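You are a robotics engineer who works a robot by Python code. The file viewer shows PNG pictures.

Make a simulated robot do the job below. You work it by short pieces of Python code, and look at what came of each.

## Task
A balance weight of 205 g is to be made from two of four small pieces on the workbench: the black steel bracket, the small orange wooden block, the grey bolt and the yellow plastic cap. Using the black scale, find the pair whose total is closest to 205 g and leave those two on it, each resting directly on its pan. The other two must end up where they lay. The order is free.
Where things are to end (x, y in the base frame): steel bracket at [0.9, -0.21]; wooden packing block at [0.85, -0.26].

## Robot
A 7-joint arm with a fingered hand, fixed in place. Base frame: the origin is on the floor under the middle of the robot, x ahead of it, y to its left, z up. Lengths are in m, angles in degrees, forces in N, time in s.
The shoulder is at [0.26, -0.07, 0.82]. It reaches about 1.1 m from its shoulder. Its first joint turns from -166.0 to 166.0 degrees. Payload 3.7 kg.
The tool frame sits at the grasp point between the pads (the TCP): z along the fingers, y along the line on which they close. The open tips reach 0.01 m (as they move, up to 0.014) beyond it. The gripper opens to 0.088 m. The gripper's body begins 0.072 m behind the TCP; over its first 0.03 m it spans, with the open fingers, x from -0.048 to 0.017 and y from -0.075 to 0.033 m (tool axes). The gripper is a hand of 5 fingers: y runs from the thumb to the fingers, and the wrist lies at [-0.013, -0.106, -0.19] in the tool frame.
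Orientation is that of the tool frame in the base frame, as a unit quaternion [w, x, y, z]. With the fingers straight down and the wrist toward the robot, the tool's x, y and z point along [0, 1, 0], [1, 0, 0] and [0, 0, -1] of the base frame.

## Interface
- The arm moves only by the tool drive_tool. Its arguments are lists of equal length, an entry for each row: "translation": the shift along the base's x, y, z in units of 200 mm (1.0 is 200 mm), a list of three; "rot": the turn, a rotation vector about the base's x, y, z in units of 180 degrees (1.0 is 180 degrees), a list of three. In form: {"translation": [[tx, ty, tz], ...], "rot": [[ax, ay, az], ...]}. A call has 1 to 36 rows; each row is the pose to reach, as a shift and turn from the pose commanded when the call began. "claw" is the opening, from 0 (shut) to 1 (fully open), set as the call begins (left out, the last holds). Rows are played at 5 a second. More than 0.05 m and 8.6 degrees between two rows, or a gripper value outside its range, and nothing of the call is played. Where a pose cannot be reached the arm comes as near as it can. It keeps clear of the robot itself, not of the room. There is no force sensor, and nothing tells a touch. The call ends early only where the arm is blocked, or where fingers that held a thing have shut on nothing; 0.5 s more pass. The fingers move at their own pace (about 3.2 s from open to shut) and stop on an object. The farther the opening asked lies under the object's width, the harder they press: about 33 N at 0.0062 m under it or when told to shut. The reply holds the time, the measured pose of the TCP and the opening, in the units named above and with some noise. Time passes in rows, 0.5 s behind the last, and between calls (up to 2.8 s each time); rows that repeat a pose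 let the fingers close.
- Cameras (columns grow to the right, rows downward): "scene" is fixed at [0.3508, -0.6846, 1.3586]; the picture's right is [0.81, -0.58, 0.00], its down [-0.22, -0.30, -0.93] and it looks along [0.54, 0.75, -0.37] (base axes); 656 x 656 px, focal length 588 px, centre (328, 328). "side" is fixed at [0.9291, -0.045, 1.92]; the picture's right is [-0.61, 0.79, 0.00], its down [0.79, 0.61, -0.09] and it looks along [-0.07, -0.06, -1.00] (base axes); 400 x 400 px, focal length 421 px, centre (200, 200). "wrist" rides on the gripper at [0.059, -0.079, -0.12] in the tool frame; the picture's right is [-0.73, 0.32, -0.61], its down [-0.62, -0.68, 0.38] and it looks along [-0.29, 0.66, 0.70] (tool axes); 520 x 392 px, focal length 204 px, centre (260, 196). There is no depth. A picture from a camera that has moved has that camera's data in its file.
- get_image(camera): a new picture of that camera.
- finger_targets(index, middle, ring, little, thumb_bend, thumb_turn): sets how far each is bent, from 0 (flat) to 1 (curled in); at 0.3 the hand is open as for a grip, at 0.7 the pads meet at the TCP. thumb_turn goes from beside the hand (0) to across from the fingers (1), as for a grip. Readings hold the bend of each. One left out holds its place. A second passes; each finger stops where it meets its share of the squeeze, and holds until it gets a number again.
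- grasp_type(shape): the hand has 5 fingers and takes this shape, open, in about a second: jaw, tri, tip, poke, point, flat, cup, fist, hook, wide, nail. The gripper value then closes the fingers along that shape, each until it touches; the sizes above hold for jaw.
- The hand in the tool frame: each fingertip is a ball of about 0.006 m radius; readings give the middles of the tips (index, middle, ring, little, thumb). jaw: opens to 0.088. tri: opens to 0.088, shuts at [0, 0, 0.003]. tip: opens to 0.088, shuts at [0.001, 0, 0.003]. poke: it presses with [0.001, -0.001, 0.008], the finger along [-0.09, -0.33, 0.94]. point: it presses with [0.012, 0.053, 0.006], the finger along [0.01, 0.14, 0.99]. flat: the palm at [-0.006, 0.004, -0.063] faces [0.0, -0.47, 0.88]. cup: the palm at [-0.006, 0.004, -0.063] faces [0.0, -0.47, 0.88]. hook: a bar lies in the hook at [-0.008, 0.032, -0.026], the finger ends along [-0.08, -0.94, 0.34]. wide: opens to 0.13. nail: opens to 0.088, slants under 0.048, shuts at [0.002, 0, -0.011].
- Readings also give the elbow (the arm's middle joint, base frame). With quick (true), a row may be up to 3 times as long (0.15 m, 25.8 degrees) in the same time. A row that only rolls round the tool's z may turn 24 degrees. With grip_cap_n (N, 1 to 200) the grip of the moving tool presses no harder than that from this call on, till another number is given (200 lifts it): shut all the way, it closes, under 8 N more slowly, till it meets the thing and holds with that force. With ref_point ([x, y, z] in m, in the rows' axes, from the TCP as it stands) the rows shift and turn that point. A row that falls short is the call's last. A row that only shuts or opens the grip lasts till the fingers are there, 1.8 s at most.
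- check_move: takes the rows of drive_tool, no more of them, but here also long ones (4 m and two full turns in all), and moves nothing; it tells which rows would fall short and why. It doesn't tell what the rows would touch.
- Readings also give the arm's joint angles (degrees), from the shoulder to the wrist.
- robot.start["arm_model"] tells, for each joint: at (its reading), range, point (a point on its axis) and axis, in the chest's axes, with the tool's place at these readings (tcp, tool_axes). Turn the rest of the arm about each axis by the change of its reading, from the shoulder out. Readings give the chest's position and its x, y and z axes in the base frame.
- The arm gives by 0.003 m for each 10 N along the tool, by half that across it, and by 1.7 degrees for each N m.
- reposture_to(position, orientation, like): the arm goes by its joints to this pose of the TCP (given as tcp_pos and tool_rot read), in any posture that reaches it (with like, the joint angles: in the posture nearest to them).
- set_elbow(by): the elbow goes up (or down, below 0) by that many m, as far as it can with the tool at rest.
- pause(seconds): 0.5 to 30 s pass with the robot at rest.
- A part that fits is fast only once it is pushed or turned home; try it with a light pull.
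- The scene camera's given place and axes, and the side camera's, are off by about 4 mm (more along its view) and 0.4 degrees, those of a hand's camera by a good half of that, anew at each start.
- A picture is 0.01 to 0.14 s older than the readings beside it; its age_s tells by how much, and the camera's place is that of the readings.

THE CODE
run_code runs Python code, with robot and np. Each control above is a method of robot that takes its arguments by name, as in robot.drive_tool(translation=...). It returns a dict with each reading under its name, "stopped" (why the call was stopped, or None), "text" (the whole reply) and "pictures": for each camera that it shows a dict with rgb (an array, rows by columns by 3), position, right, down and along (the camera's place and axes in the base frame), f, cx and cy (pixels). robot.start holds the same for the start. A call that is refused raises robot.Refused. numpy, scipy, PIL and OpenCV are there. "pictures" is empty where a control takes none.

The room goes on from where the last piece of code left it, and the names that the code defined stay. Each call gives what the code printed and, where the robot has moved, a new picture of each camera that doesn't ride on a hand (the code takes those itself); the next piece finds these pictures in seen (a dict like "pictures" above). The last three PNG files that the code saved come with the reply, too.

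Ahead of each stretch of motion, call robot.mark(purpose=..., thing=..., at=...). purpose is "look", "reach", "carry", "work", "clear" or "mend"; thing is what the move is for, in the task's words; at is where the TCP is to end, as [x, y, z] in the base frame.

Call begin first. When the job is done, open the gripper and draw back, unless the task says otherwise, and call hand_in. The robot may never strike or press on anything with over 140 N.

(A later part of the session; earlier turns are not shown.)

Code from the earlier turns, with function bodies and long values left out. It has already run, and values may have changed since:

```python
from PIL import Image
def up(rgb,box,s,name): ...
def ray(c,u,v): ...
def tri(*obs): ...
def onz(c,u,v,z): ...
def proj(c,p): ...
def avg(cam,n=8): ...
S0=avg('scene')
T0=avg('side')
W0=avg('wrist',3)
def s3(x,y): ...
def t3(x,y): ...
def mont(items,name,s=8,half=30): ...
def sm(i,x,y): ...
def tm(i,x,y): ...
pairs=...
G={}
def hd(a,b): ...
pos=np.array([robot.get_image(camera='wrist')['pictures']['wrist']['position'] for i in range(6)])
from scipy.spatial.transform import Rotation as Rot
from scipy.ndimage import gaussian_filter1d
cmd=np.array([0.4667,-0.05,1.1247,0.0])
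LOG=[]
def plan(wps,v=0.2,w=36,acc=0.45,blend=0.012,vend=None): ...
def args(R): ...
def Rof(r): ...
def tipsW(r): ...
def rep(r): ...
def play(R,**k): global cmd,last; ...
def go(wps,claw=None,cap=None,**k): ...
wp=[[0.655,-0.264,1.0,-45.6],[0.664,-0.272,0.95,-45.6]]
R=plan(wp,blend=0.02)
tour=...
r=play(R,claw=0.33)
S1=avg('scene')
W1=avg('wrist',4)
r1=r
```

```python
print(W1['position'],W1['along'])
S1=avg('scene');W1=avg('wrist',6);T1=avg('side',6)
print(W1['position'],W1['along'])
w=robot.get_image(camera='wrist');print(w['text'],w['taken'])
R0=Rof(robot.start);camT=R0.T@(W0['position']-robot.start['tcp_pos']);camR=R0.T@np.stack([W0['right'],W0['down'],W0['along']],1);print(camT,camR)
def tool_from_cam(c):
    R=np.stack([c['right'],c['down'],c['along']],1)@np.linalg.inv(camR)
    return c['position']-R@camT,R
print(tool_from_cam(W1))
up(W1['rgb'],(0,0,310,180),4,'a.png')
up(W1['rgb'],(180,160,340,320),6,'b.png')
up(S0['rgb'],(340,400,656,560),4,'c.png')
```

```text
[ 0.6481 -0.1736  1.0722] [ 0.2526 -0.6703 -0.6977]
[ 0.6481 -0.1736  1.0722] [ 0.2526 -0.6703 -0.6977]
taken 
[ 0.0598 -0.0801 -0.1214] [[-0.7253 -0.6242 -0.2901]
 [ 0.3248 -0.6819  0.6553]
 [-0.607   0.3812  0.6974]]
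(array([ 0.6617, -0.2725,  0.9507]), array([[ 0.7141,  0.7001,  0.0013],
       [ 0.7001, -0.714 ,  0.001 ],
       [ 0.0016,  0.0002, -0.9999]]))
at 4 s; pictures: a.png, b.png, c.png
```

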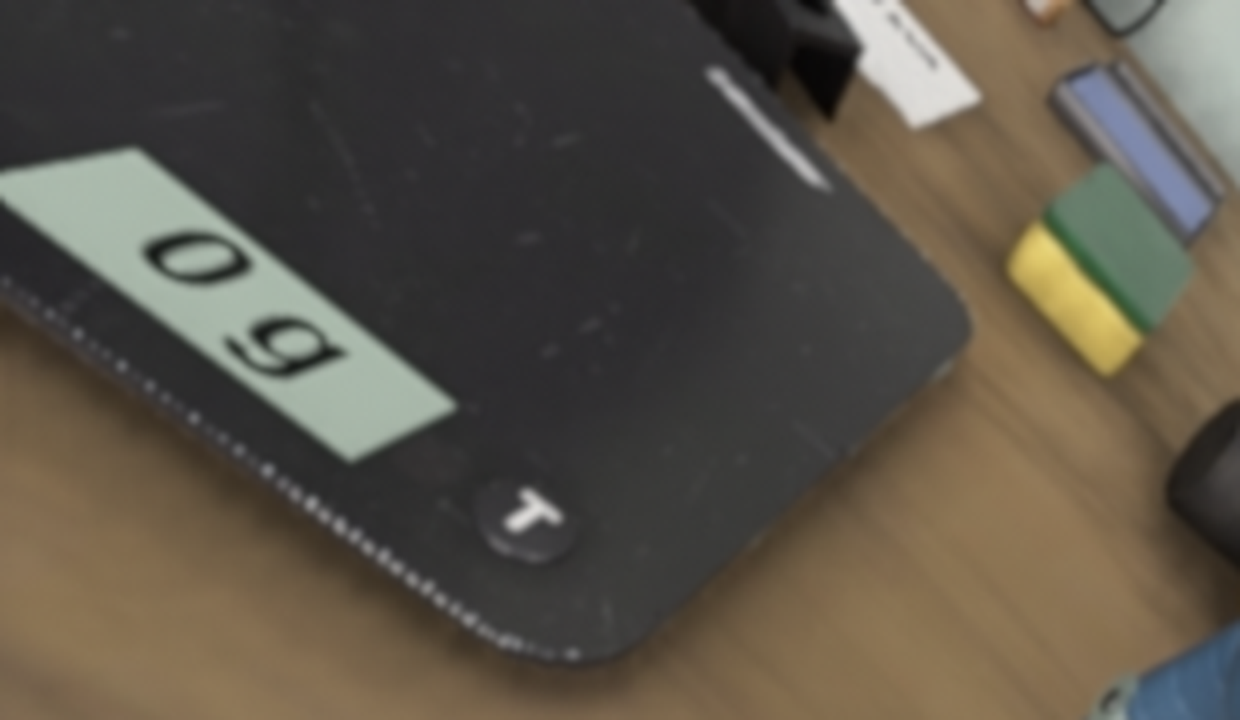

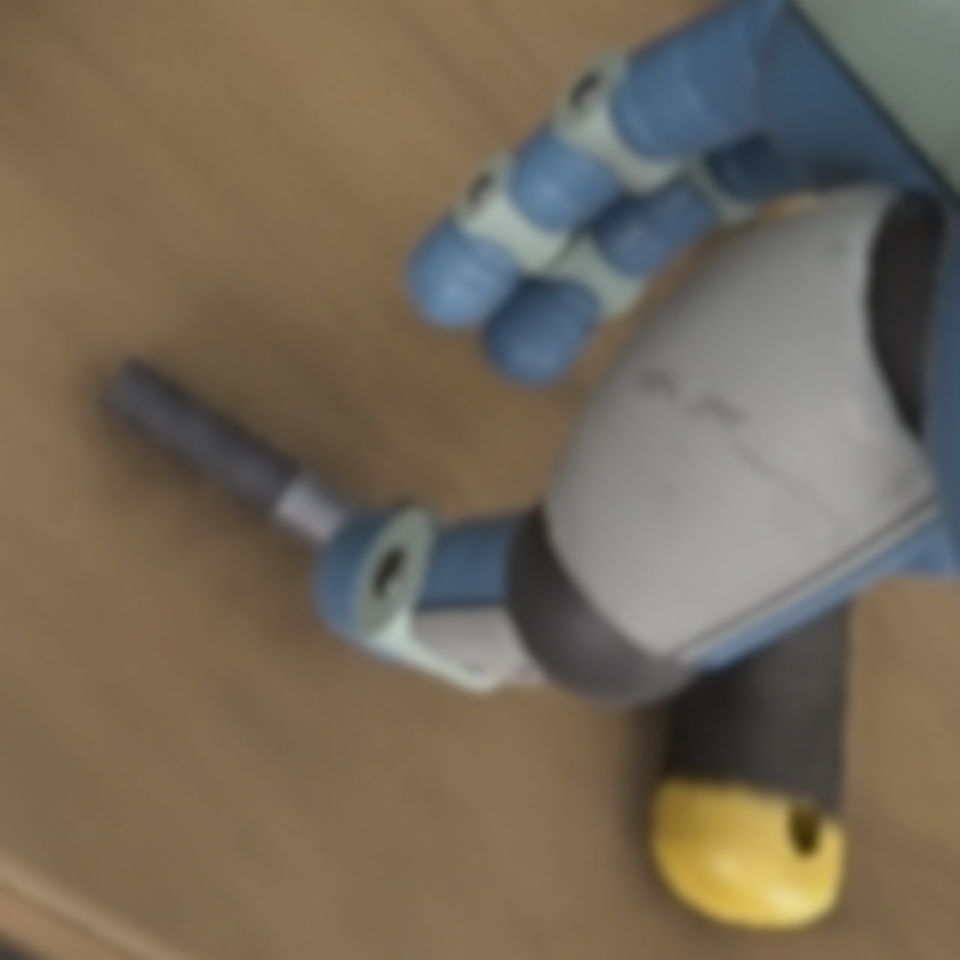

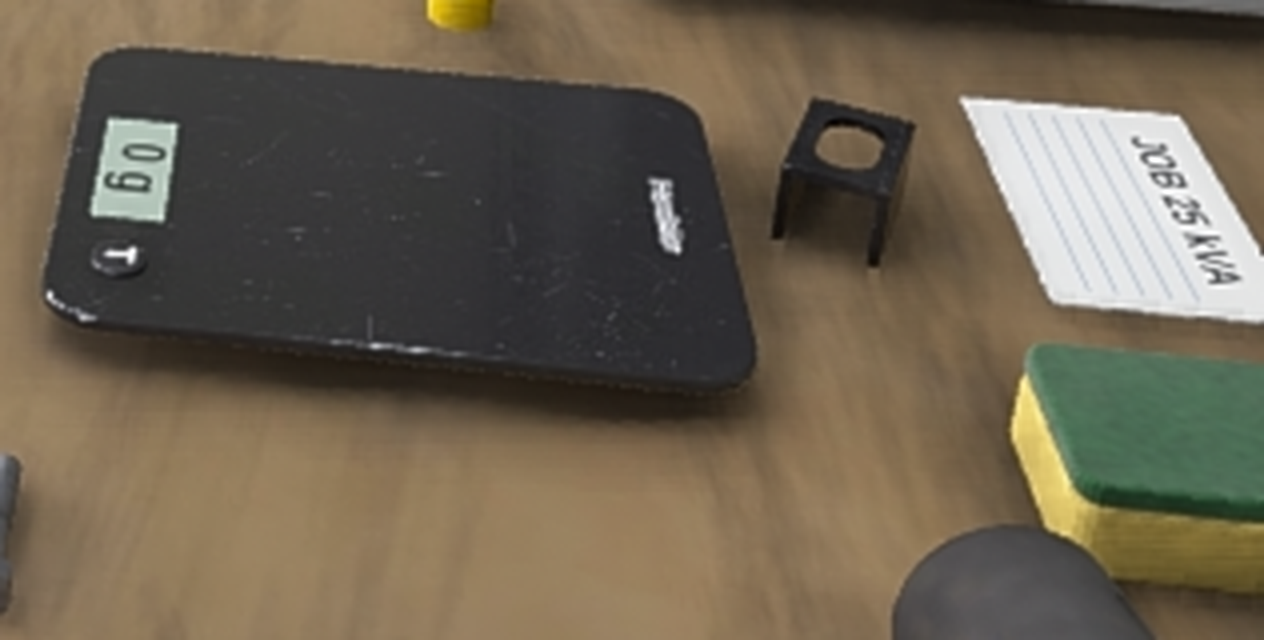

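```python
from scipy.optimize import least_squares
camT=np.array([0.059,-0.079,-0.12])
VW={'W0':(W0,robot.start),'W1':(W1,r1)}
OB=[]  # (point, view, u, v, sigma)
def ob(p,view,x,y,ox=0,oy=0,s=1,sig=0.5):OB.append((p,view,ox+x/s,oy+y/s,sig))
for k,(a,b) in pairs.items():
    ob(k,'S',a[1],a[2]);ob(k,'T',b[1],b[2])
for k,a,b in [('p1',(840,403),(226,705)),('p2',(909,556),(209,549)),('p3',(1003,415),(131,717))]:
    ob(k,'S',*a,300,290,3);ob(k,'T',*b,0,0,3)
for k,a,b,c in [('d1',(180,123),(558,545),(136,146)),('d2',(166,222),(551,468),(459,407)),('d3',(90,216),(583,464),(352,464)),('d4',(107,119),(592,540),None),('Tb',(120,255),(563,437),(530,512))]:
    ob(k,'S',*a,340,400,4);ob(k,'T',*b,0,0,3)
    if c:ob(k,'W1',*c,0,0,4)
ob('p2','W1',916,130,0,0,4);ob('p4','W1',984,98,0,0,4);ob('p4','T',115,561,0,0,3)
ob('brBfoot','W1',834,122,0,0,4);ob('brBfoot','S',879,267,340,400,4)
ob('brB','W1',863,46,0,0,4,0.8)
ob('bolttip','W1',122,385,180,160,6,0.8)
ob('boltmid','W1',292,497,180,160,6,1);ob('boltmid','T',*tm(3,729,716)[1:]);ob('boltmid','S',*sm(3,737,697)[1:],sig=1.2)
ob('capc','W0',500,75,190,120,5);ob('capc','S',*sm(0,236,237)[1:]);ob('capc','T',*tm(0,242,241)[1:])
ob('blkc','W0',468,130,0,0,2,0.8);ob('blkc','S',*sm(1,720,238)[1:]);ob('blkc','T',*tm(1,724,238)[1:])
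TO=[] # fingertip obs: (wrist view name, finger, view, u,v,sig)
def tob(wv,f,view,x,y,ox,oy,s,sig=0.8):TO.append((wv,f,view,ox+x/s,oy+y/s,sig))
tob('W1',0,'W1',458,277,180,160,6);tob('W1',1,'W1',535,335,180,160,6);tob('W1',4,'W1',378,585,180,160,6,1.5)
tob('W1',4,'S',342,612,260,400,6);tob('W1',1,'S',578,672,260,400,6)
tob('W0',4,'S',104,955,0,180,6)
tob('W0',4,'W0',195,885,190,120,5,1.2);tob('W0',0,'W0',395,322,190,120,5);tob('W0',1,'W0',450,372,190,120,5)
def adj(c,dp,dr):
    c=dict(c);Q=Rot.from_rotvec(dr).as_matrix()
    c['position']=c['position']+dp
    for k in('right','down','along'):c[k]=Q@c[k]
    return c
def BA(show=True):
    global CAM,PT,TOOL
    names=sorted({o[0] for o in OB});wv=list(VW)
    raw={'S':S0,'T':T0,**{k:VW[k][0] for k in wv}}
    p0=np.array([tri(*[(raw[o[1]],o[2],o[3]) for o in OB if o[0]==n])[0] for n in names])
    nc=18+12*len(wv)
    sg=np.r_[[.005]*3,[.007]*3,[.005]*3,[.007]*3,[.0025]*3,[.004]*3,([.0005]*3+[.0015]*3+[.0006]*3+[.002]*3)*len(wv)]
    def un(x):
        y=x[:nc]*sg
        C={'S':adj(S0,y[0:3],y[3:6]),'T':adj(T0,y[6:9],y[9:12])};TL={}
        for i,k in enumerate(wv):
            R=Rof(VW[k][1]);e=y[18+12*i:30+12*i]
            C[k]=adj(VW[k][0],R@y[12:15]+e[:3],R@y[15:18]+e[3:6])
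            TL[k]=(np.array(VW[k][1]['tcp_pos'])+e[6:9],Rot.from_rotvec(e[9:]).as_matrix()@R)
        return C,dict(zip(names,p0+0.005*x[nc:].reshape(-1,3))),TL
    def f(x):
        C,Pn,TL=un(x)
        r=[(proj(C[v],Pn[p])-(a,b))/s for p,v,a,b,s in OB]
        r+=[(proj(C[v],TL[k][0]+TL[k][1]@VW[k][1]['fingertips'][fi])-(a,b))/s for k,fi,v,a,b,s in TO]
        return np.r_[np.ravel(r),x[:nc]]
    s=least_squares(f,np.zeros(nc+3*len(names)),loss='soft_l1',f_scale=2)
    CAM,PT,TOOL=un(s.x);r=f(s.x)
    sd=np.sqrt(np.diag(np.linalg.inv(s.jac.T@s.jac)))[nc:].reshape(-1,3)*5
    if show:
        print('cam',np.round(s.x[:nc],1))
        for o,e in zip(OB+TO,r[:2*len(OB+TO)].reshape(-1,2)):
            if np.abs(e).max()>1.5:print('res',o[:3],e)
        for n,d in zip(names,sd):print(n,PT[n],np.round(d,1))
        for k in wv:print(k,TOOL[k][0])
BA()
```

```text
cam [ 0.2  0.5  0.3 -0.3 -0.3  0.  -0.4 -0.  -0.4  0.2  0.7 -0.   0.1 -1.5
  0.1  0.5  0.8  0.8  0.4 -0.4 -0.1 -0.4  0.2 -0.9 -0.4  0.1  0.3  0.
  0.1  0.2 -0.2  0.8  0.1  0.4 -0.5  0.6  0.2 -0.6 -0.3 -0.1 -0.1 -0. ]
res ('W1', 0, 'W1') [-0.6776  1.9456]
res ('W1', 4, 'W1') [ 1.618  -0.7983]
res ('W1', 1, 'S') [-0.0531 -1.5514]
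Tb [ 0.7614 -0.2052  0.9237] [1.1 0.9 1.2]
blkA [1.0057 0.1107 0.9374] [2.4 2.  2.5]
blkB [1.0445 0.1045 0.9362] [2.5 2.  2.5]
blkC [1.0517 0.1486 0.9364] [2.6 2.2 2.7]
blkD [1.0127 0.1543 0.9374] [2.5 2.1 2.7]
blkc [1.0296 0.1308 0.9194] [2.5 2.  2.5]
bolthead [ 0.6434 -0.289   0.913 ] [1.  1.2 1.5]
boltmid [ 0.6618 -0.2694  0.9114] [0.9 1.1 1.5]
bolttip [ 0.6832 -0.2489  0.908 ] [0.8 0.9 1.1]
brA [ 0.9654 -0.301   0.9305] [1.8 1.5 1.6]
brAfoot [ 0.9646 -0.3018  0.9025] [1.8 1.5 1.7]
brB [ 0.9789 -0.3325  0.9315] [1.7 1.4 1.5]
brBfoot [ 0.9785 -0.3334  0.9037] [1.9 1.4 1.6]
brC [ 1.0234 -0.3126  0.9317] [1.9 1.6 1.7]
brD [ 1.0102 -0.2809  0.9306] [1.9 1.5 1.7]
cap [ 0.993  -0.1354  0.9169] [1.9 1.6 1.8]
capc [ 0.9934 -0.1352  0.9099] [1.9 1.5 1.8]
d1 [ 0.8304 -0.1546  0.9202] [1.5 1.1 1.4]
d2 [ 0.7869 -0.1969  0.9205] [1.2 0.9 1.2]
d3 [ 0.7689 -0.1797  0.9206] [1.1 0.9 1.3]
d4 [ 0.8124 -0.1357  0.9196] [1.4 1.4 1.6]
p1 [ 1.095  -0.2879  0.9044] [2.2 1.7 1.9]
p2 [ 1.0051 -0.3781  0.9044] [1.8 1.5 1.6]
p3 [ 1.1482 -0.3413  0.9054] [2.3 1.9 2. ]
p4 [ 1.0592 -0.4321  0.906 ] [2.1 1.9 1.9]
W0 [ 0.4664 -0.0499  1.1249]
W1 [ 0.6611 -0.271   0.9523]
at 4 s; pictures: none, as the robot has not moved
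```

```python
def look(name,box=None,s=6):
    global Wl,Sl,Tl
    Wl=avg('wrist',4);Sl=avg('scene',6);Tl=avg('side',4)
    SNAP[name]=(Wl,Sl,Tl,last)
    u,v=proj(CAM['S'],last['tcp_pos']).astype(int)
    up(Wl['rgb'],(0,0,520,392),2,'a.png')
    up(Wl['rgb'],(180,150,340,310),6,'b.png')
    box=box or (u-70,v-70,u+70,v+50)
    up(Sl['rgb'],box,s,'c.png');print('scene box',box,'cam tool',tool_from_cam(Wl)[0])
SNAP={}
robot.mark(purpose='reach',thing='grey bolt',at=[0.6605,-0.272,0.915])
go([[0.6618,-0.2725,0.9145,-45.3]],v=0.08,acc=0.15)
look('W2')
```

```text
t 5.7 stop None tcp [0.6617, -0.2732, 0.9152] err [-0.0001 -0.0007  0.0007] yaw -45.3 z [-0.0015  0.0037 -1.    ] gap 0.0279
  tips [[0.0073, 0.0198, 0.0041], [-0.0065, 0.0208, 0.0033], [-0.022, -0.0064, -0.0476], [-0.0298, -0.0073, -0.0515], [-0.0002, -0.0217, 0.0022]] bend [0.56, 0.56, 0.95, 0.96, 0.57, 1.0]
scene box (np.int64(269), np.int64(460), np.int64(409), np.int64(580)) cam tool [ 0.6609 -0.272   0.9157]
at 6 s; pictures: scene, side, a.png, b.png, c.png
```

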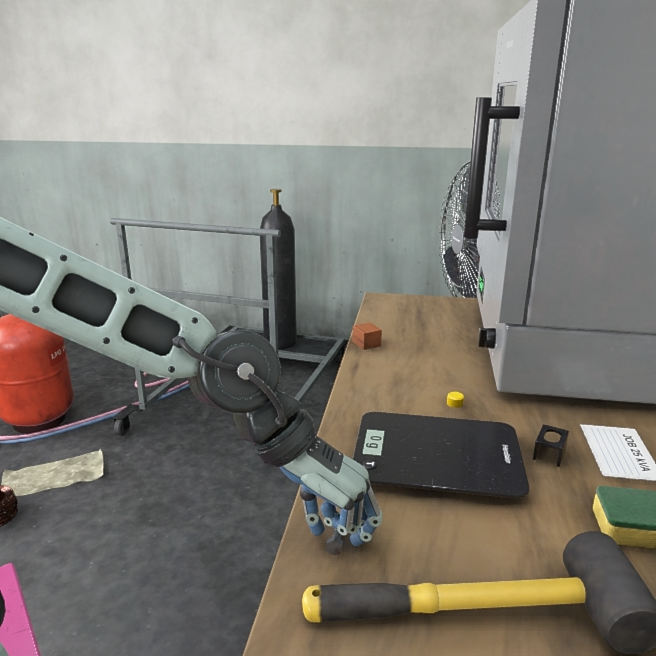

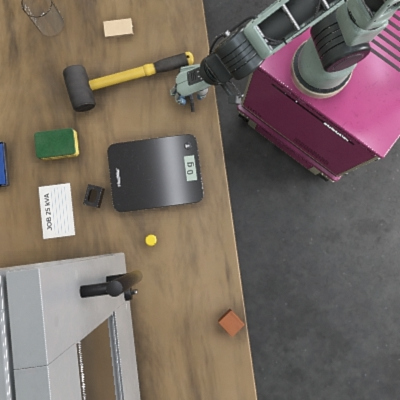

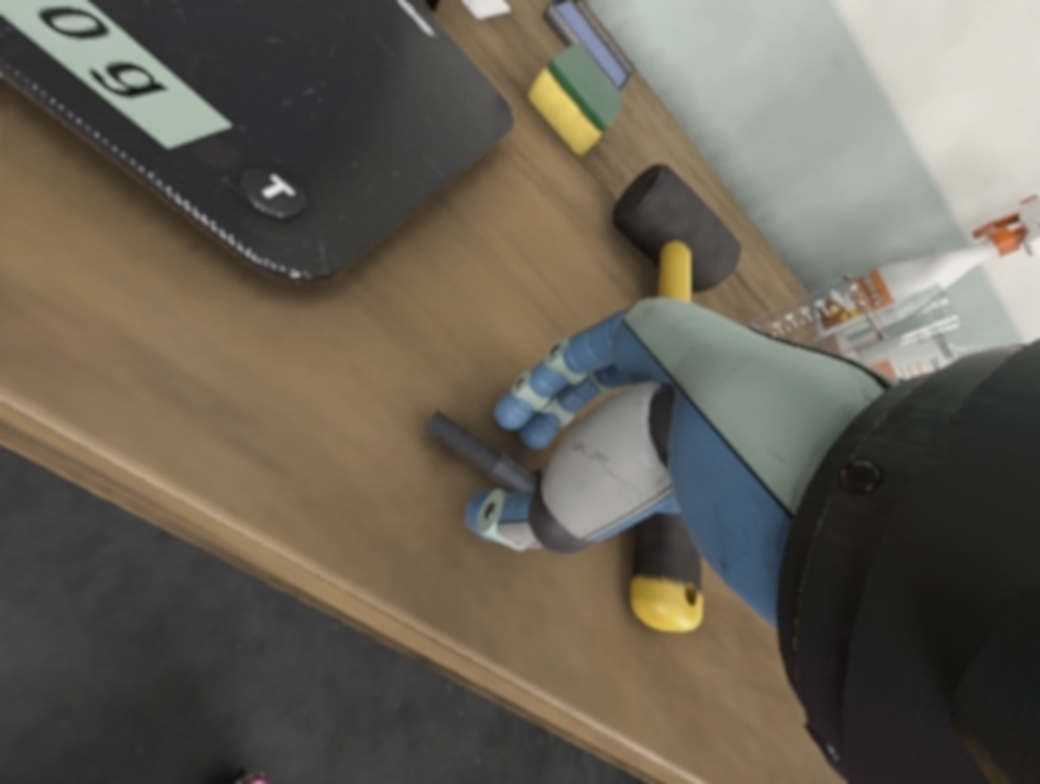

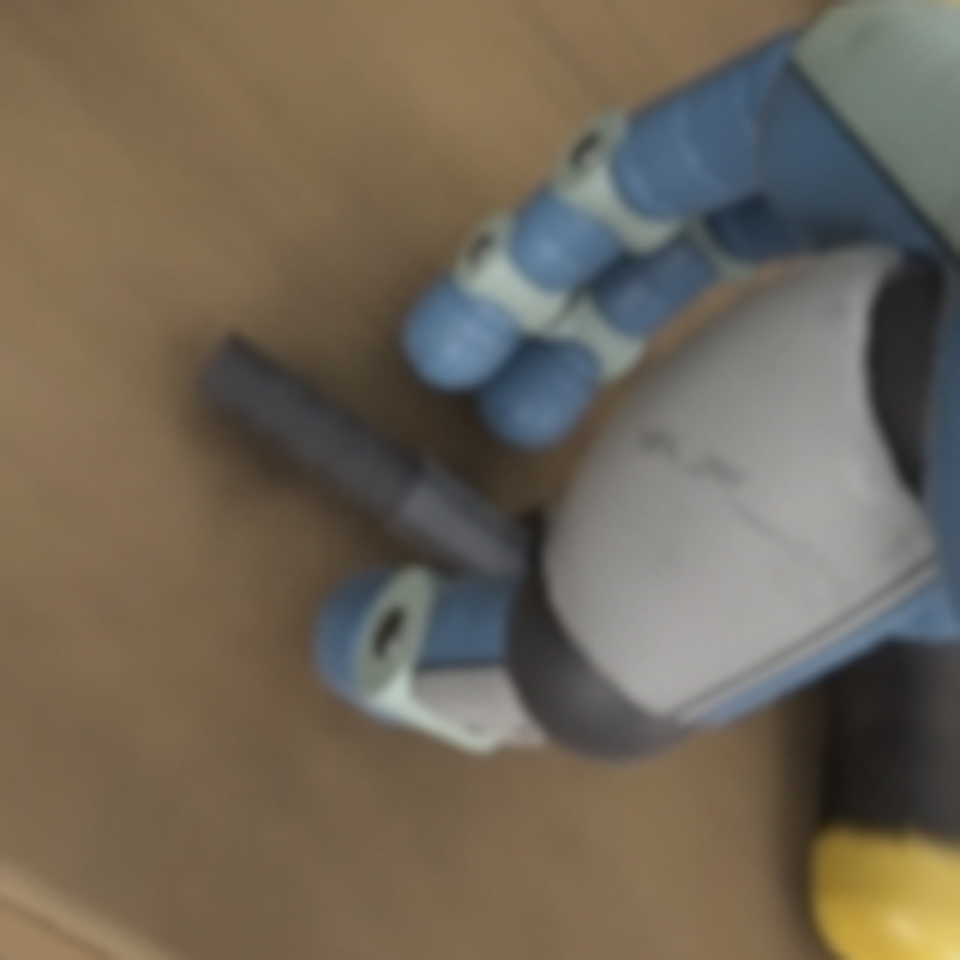

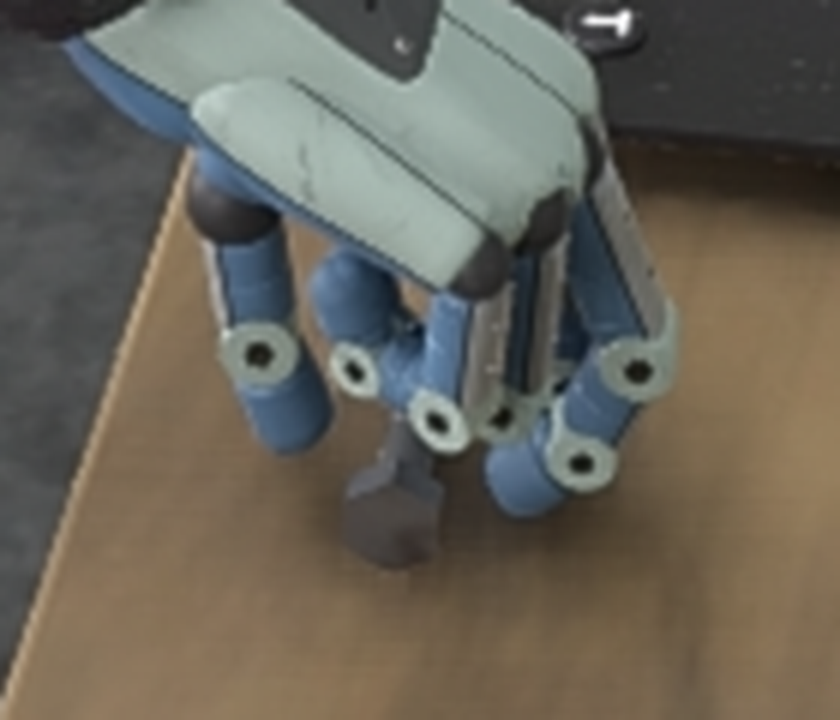

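```python
VW['W2']=(Wl,last)
ob('bolttip','W2',218,364,180,150,6,0.6);ob('boltmid','W2',415,497,180,150,6,0.8)
ob('d2','W2',233,125,0,0,2);ob('d3','W2',166,150,0,0,2);ob('Tb','W2',277,187,0,0,2);ob('p2','W2',479,19,0,0,2);ob('p4','W2',512,10,0,0,2)
tob('W2',4,'S',291,416,269,460,6);tob('W2',1,'S',524,480,269,460,6)
BA()
print(tipsW(last))
```

```text
cam [ 0.3  0.4  0.4 -0.4 -0.2  0.1 -0.3  0.  -0.3  0.2  0.7  0.   0.1 -1.1
 -0.1  0.8  0.9  1.   0.  -0.4 -0.3 -0.3  0.4 -0.9  0.   0.2  0.4  0.
  0.1  0.2 -0.9  1.7 -0.3  0.6 -0.2  1.1  0.5 -0.8 -0.4 -0.1 -0.1 -0.
  1.1 -1.   0.7 -0.3 -0.3 -0.5 -0.7  0.5 -0.   0.   0.  -0. ]
res ('p2', 'W1', 229.0) [ 0.0375 -1.7955]
res ('W1', 0, 'W1') [-0.58    1.9833]
res ('W1', 4, 'W1') [ 1.6484 -0.8113]
res ('W1', 1, 'S') [-0.3543 -1.6326]
Tb [ 0.7618 -0.2054  0.9234] [1.  0.8 1. ]
blkA [1.0064 0.1111 0.9366] [2.2 2.  2.4]
blkB [1.0452 0.105  0.9353] [2.3 2.  2.4]
blkC [1.0524 0.1492 0.9355] [2.4 2.1 2.6]
blkD [1.0133 0.1549 0.9365] [2.3 2.1 2.5]
blkc [1.0303 0.1313 0.9186] [2.3 2.  2.4]
bolthead [ 0.6439 -0.2891  0.9126] [1.  1.1 1.3]
boltmid [ 0.662  -0.2695  0.9109] [0.7 1.  1.3]
bolttip [ 0.6835 -0.2489  0.9074] [0.7 0.7 0.9]
brA [ 0.9661 -0.301   0.93  ] [1.6 1.4 1.4]
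brAfoot [ 0.9653 -0.3018  0.902 ] [1.7 1.4 1.5]
brB [ 0.9797 -0.3325  0.9311] [1.6 1.3 1.3]
brBfoot [ 0.9792 -0.3334  0.9032] [1.7 1.3 1.4]
brC [ 1.0242 -0.3126  0.9312] [1.8 1.5 1.5]
brD [ 1.011  -0.2809  0.9301] [1.7 1.4 1.5]
cap [ 0.9937 -0.1352  0.9163] [1.8 1.5 1.7]
capc [ 0.994  -0.1351  0.9092] [1.8 1.4 1.6]
d1 [ 0.8311 -0.1544  0.9197] [1.4 1.  1.2]
d2 [ 0.7875 -0.1968  0.92  ] [1.1 0.8 1. ]
d3 [ 0.7696 -0.1793  0.9197] [1.1 0.8 1.1]
d4 [ 0.8129 -0.1356  0.9191] [1.3 1.3 1.4]
p1 [ 1.0958 -0.2878  0.9038] [2.  1.6 1.7]
p2 [ 1.006  -0.3781  0.9041] [1.6 1.3 1.3]
p3 [ 1.1491 -0.3413  0.9049] [2.1 1.8 1.8]
p4 [ 1.0601 -0.4322  0.9052] [2.  1.7 1.6]
W0 [ 0.4667 -0.0499  1.125 ]
W1 [ 0.6613 -0.2711  0.9522]
W2 [ 0.6613 -0.2729  0.9152]
[[ 0.6808 -0.2821  0.911 ]
 [ 0.6717 -0.2926  0.9118]
 [ 0.6416 -0.2843  0.9628]
 [ 0.6355 -0.2891  0.9667]
 [ 0.6463 -0.2579  0.9131]]
at 6 s; pictures: none, as the robot has not moved
```

```python
robot.mark(purpose='reach',thing='grey bolt',at=[0.661,-0.272,0.914])
play([[0.6612,-0.272,0.913,-45.3]]*5,claw=0,grip_cap_n=10)
look('g1')
```

```text
t 7.2 stop None tcp [0.6596, -0.271, 0.9153] err [-0.0016  0.001   0.0023] yaw -45.3 z [ 0.0003  0.0045 -1.    ] gap 0.0024
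  tips [[0.0077, 0.0033, 0.0041], [-0.0069, 0.0061, 0.0034], [-0.022, -0.0064, -0.0476], [-0.0295, -0.0062, -0.0529], [-0.0002, -0.0113, 0.0019]] bend [0.69, 0.7, 0.95, 0.97, 0.66, 1.0]
scene box (np.int64(266), np.int64(460), np.int64(406), np.int64(580)) cam tool [ 0.66   -0.27    0.9154]
at 7 s; pictures: scene, side, a.png, b.png, c.png
```

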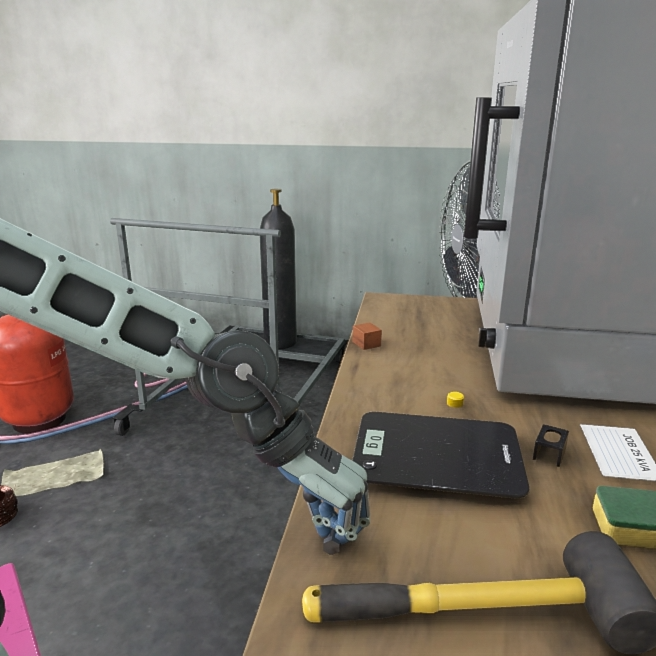

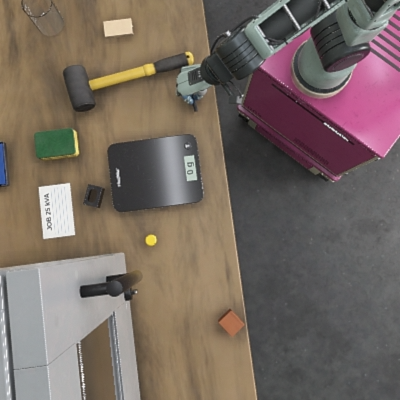

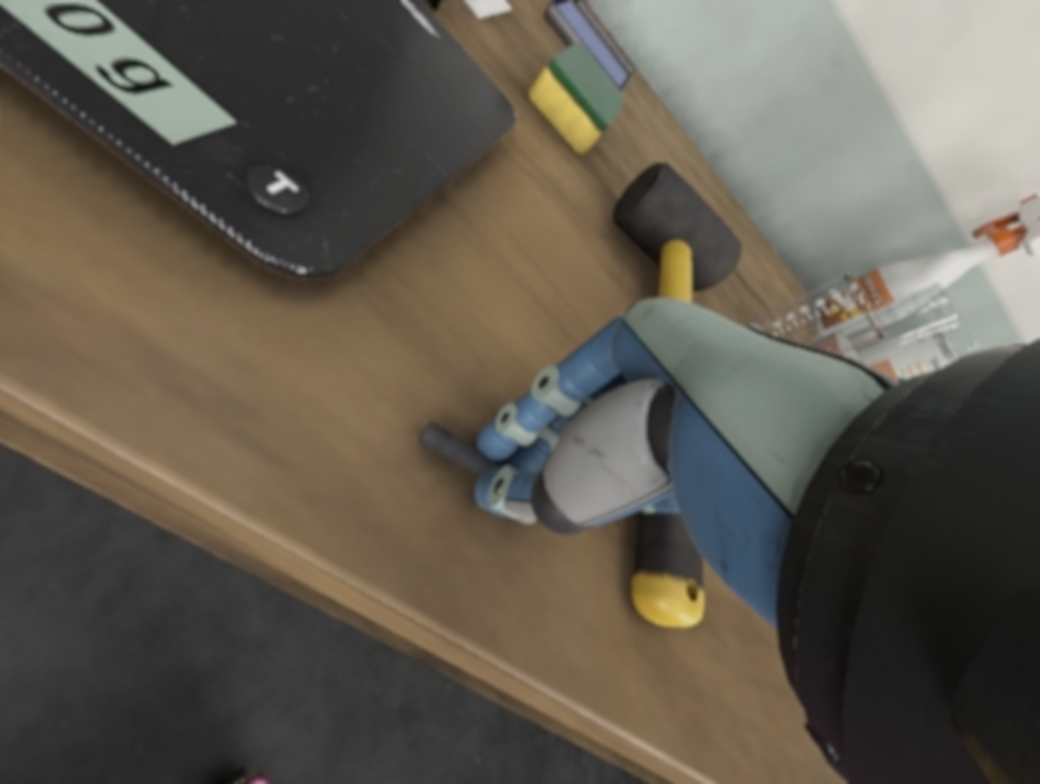

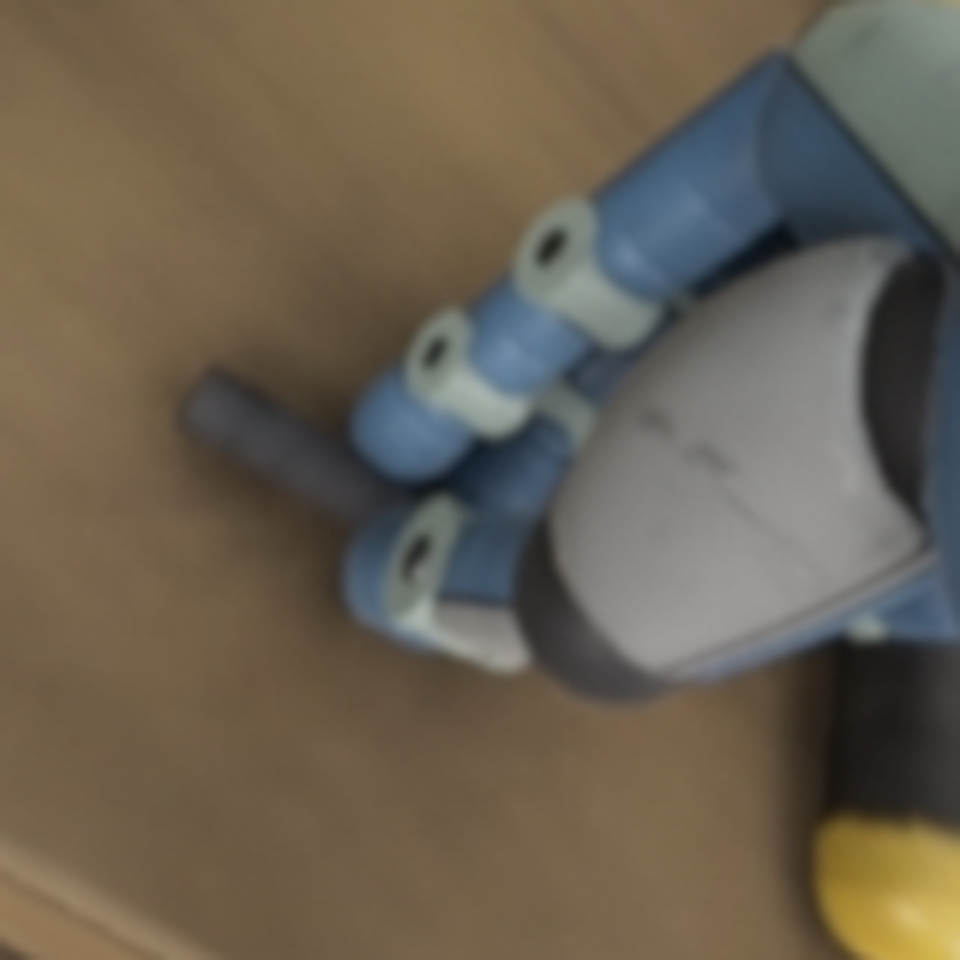

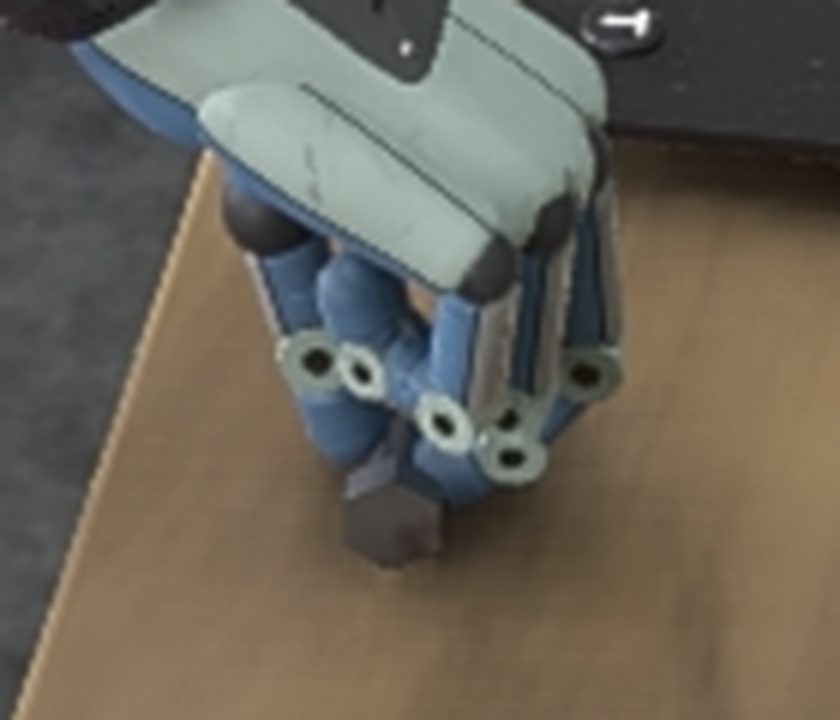

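```python
robot.mark(purpose='carry',thing='grey bolt',at=[0.855,-0.245,0.932])
play([[0.6612,-0.272,z,-45.3] for z in (0.918,0.925)])
look('g2',box=(266,460,406,580))
```

```text
t 8.1 stop None tcp [0.6607, -0.2716, 0.926] err [-0.0005  0.0004  0.001 ] yaw -45.4 z [-0.0015  0.0037 -1.    ] gap 0.0002
  tips [[0.0065, 0.0013, 0.0039], [-0.0071, 0.0026, 0.0028], [-0.0216, -0.0043, -0.0527], [-0.0307, -0.0056, -0.0573], [0.0, -0.0044, 0.0009]] bend [0.7, 0.71, 1.0, 1.0, 0.68, 1.0]
scene box (266, 460, 406, 580) cam tool [ 0.6595 -0.2708  0.9277]
at 8 s; pictures: scene, side, a.png, b.png, c.png
```

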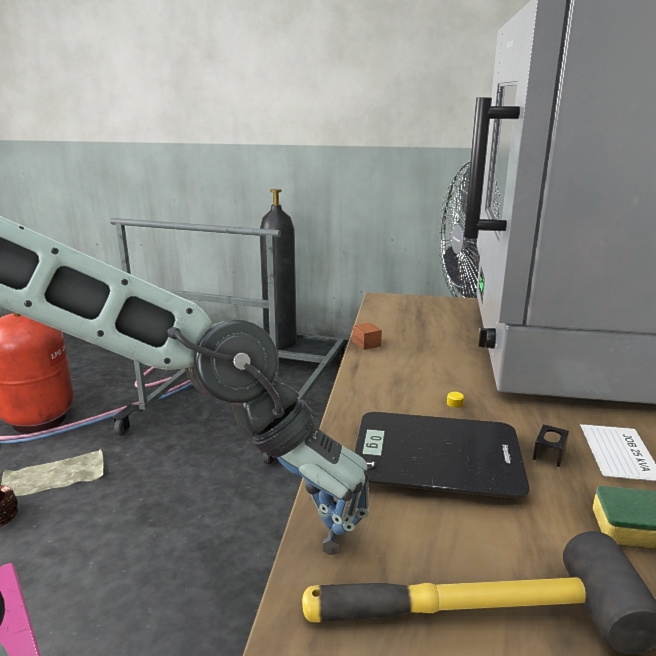

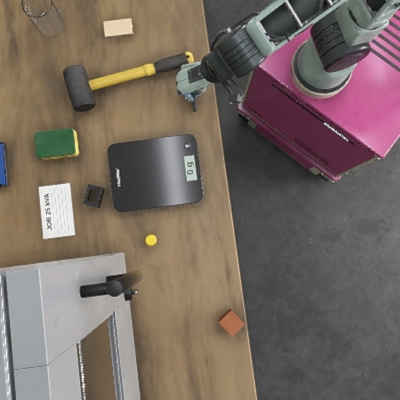

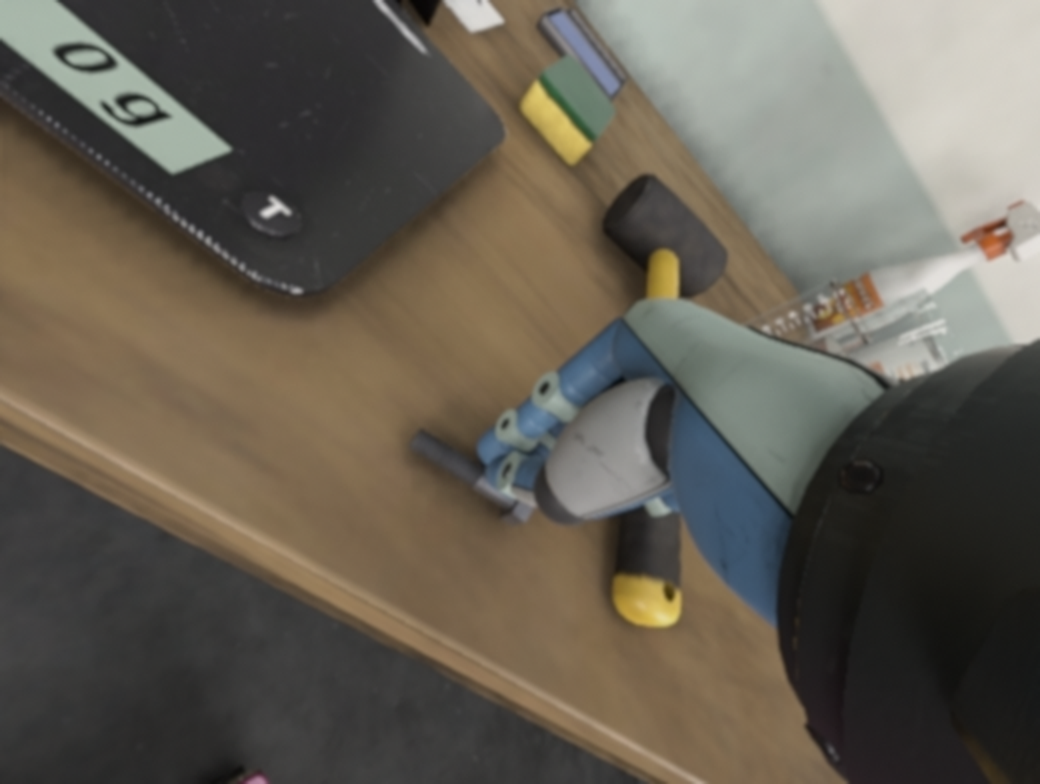

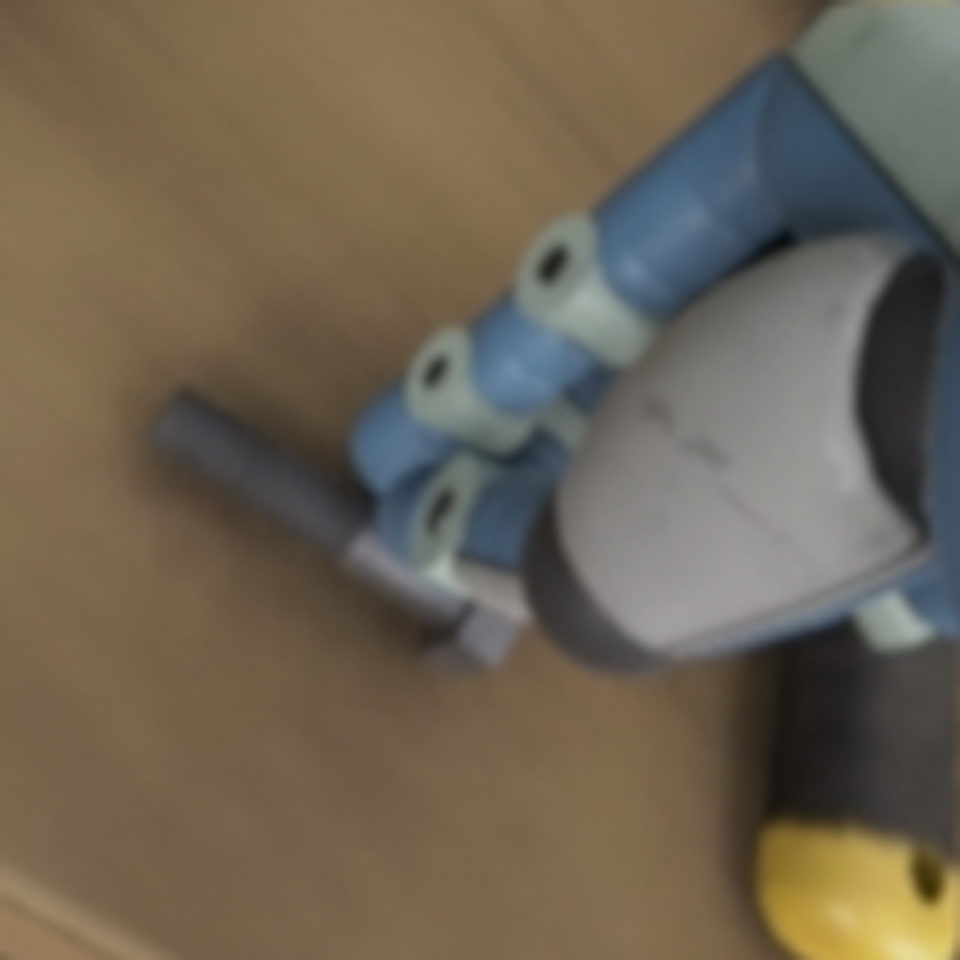

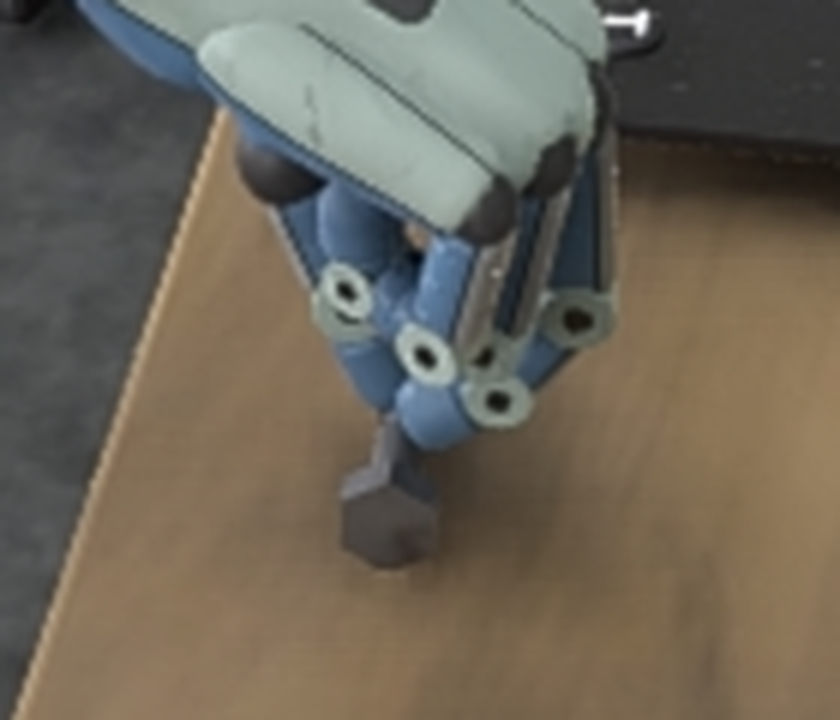

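```python
VW['g2']=(Wl,last)
ob('d2','g2',233,149,0,0,2);ob('d3','g2',173,175,0,0,2);ob('Tb','g2',273,208,0,0,2);ob('p2','g2',472,34,0,0,2);ob('p4','g2',505,22,0,0,2)
BA(False)
bt=onz(CAM['g2'],180+168/6,150+415/6,0.907);bh=onz(CAM['S'],266+388/6,460+526/6,0.912)
print('tip',bt,'head',bh,np.degrees(np.arctan2(*(bt-bh)[1::-1])),np.linalg.norm(bt-bh))
robot.mark(purpose='mend',thing='grey bolt',at=[0.657,-0.27,0.905])
r=robot.grasp_type(shape='nail');rep(r)
u=(bt-bh)[:2];u/=np.linalg.norm(u);yawB=np.degrees(np.arctan2(u[1],u[0]))-90
gB=bh[:2]+u*0.021
print(gB,yawB)
p=gB-u*0.002
play([[*(cmd[:2]+(p-cmd[:2])*a),0.925-0.005*a,cmd[3]+(yawB-cmd[3])*a] for a in np.linspace(0,1,12)[1:]],claw=0.23,grip_cap_n=10)
look('n1',box=(266,460,406,580))
print(tipsW(last))
```

```text
tip [ 0.6788 -0.2455  0.907 ] head [ 0.6413 -0.2863  0.912 ] 47.449399405554594 0.05569963897184485
t 9.0 stop None tcp [0.6609, -0.2717, 0.926] err [-0.0003  0.0003  0.001 ] yaw -45.4 z [-0.0034  0.0029 -1.    ] gap 0.08
  tips [[0.0018, 0.0461, 0.0035], [-0.0077, -0.0038, -0.0385], [-0.0209, -0.0058, -0.0486], [-0.0306, -0.0072, -0.0535], [-0.0007, -0.0461, 0.0016]] bend [0.33, 0.92, 0.96, 0.98, 0.33, 0.98]
[ 0.6555 -0.2709] -42.550600594445406
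t 11.8 stop None tcp [0.6527, -0.2725, 0.9208] err [-0.0015 -0.0002  0.0008] yaw -42.5 z [-0.0018 -0.0008 -1.    ] gap 0.0196
  tips [[0.0026, 0.016, -0.0104], [-0.0087, -0.0026, -0.0386], [-0.0211, -0.0059, -0.0462], [-0.0304, -0.0068, -0.0512], [0.0021, -0.0171, -0.0113]] bend [0.71, 0.93, 0.95, 0.96, 0.5, 1.0]
scene box (266, 460, 406, 580) cam tool [ 0.6517 -0.2713  0.9216]
[[ 0.6663 -0.2814  0.9312]
 [ 0.645  -0.2771  0.9594]
 [ 0.6342 -0.284   0.967 ]
 [ 0.6273 -0.2903  0.9721]
 [ 0.6415 -0.2594  0.9321]]
at 12 s; pictures: scene, side, a.png, b.png, c.png
```

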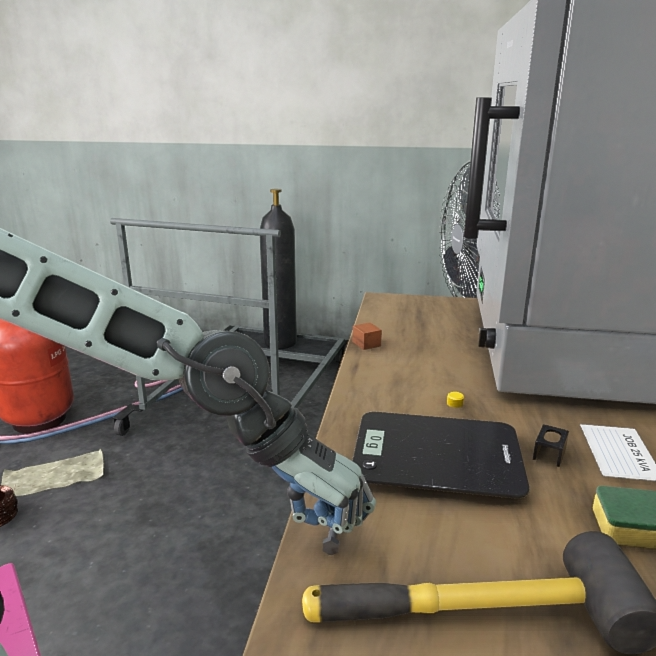

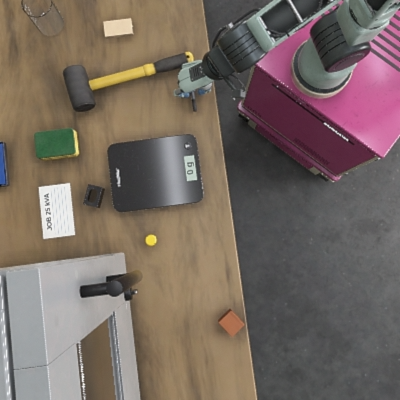

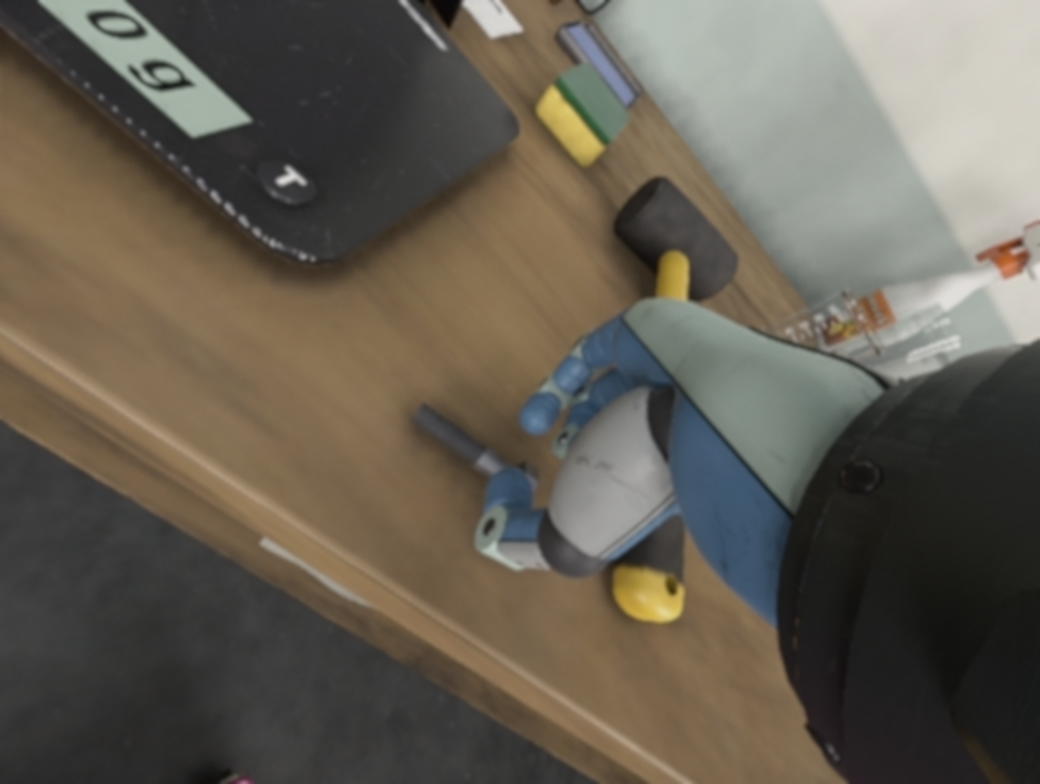

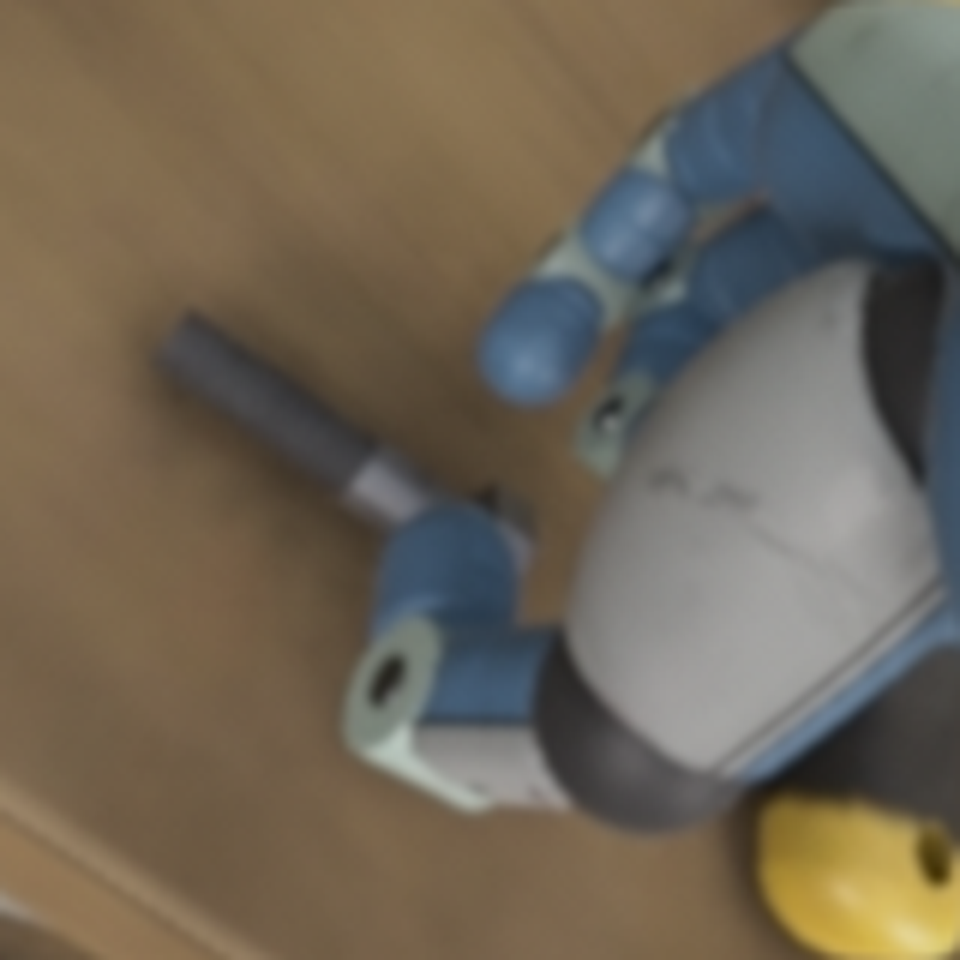

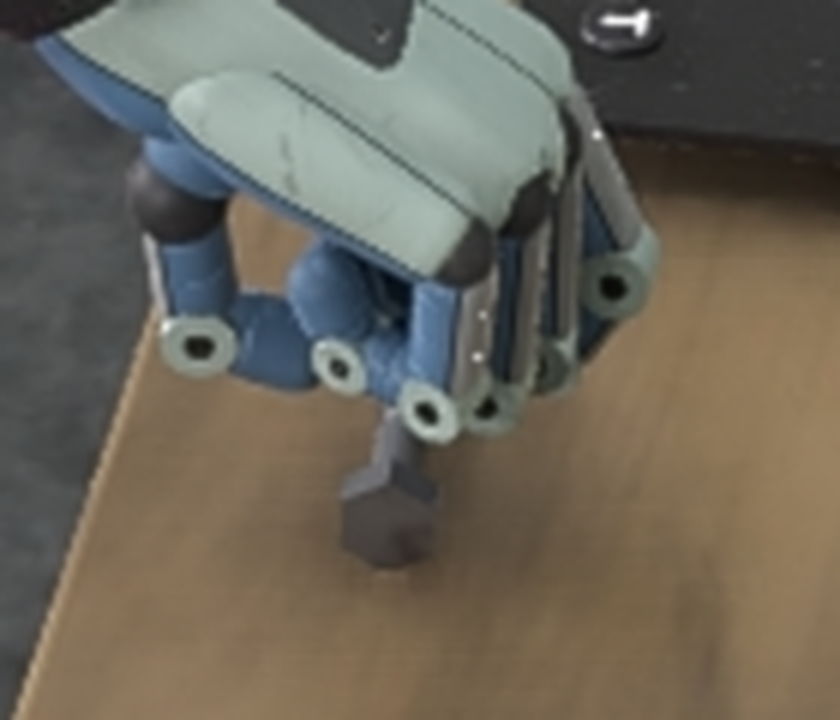

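```python
robot.mark(purpose='mend',thing='grey bolt',at=[0.6545,-0.2725,0.898])
go([[cmd[0]+0.0015,cmd[1]-0.0005,0.896,yawB]],v=0.05,acc=0.12)
print(tipsW(last)[[0,4]],tool_from_cam(avg('wrist',1))[0])
low=tipsW(last)[[0,4],2].mean()
if last['tcp_pos'][2]-cmd[2]>0.0018:
    play([cmd.copy()],claw=0,grip_cap_n=5)
look('n2',box=(266,470,406,590))
print(tipsW(last)[[0,4]])
```

```text
t 13.2 stop None tcp [0.6543, -0.2729, 0.8962] err [-0.0014 -0.0001  0.0002] yaw -42.5 z [-0.0018 -0.0008 -1.    ] gap 0.0197
  tips [[0.0026, 0.016, -0.0104], [-0.0087, -0.0036, -0.0402], [-0.0211, -0.0059, -0.0462], [-0.0304, -0.0068, -0.0512], [0.0021, -0.0171, -0.0113]] bend [0.71, 0.93, 0.95, 0.96, 0.5, 1.0]
[[ 0.6679 -0.2818  0.9066]
 [ 0.6431 -0.2598  0.9075]] [ 0.6539 -0.272   0.8974]
scene box (266, 470, 406, 590) cam tool [ 0.6537 -0.2721  0.8973]
[[ 0.6679 -0.2818  0.9066]
 [ 0.6431 -0.2598  0.9075]]
at 14 s; pictures: scene, side, a.png, b.png, c.png
```

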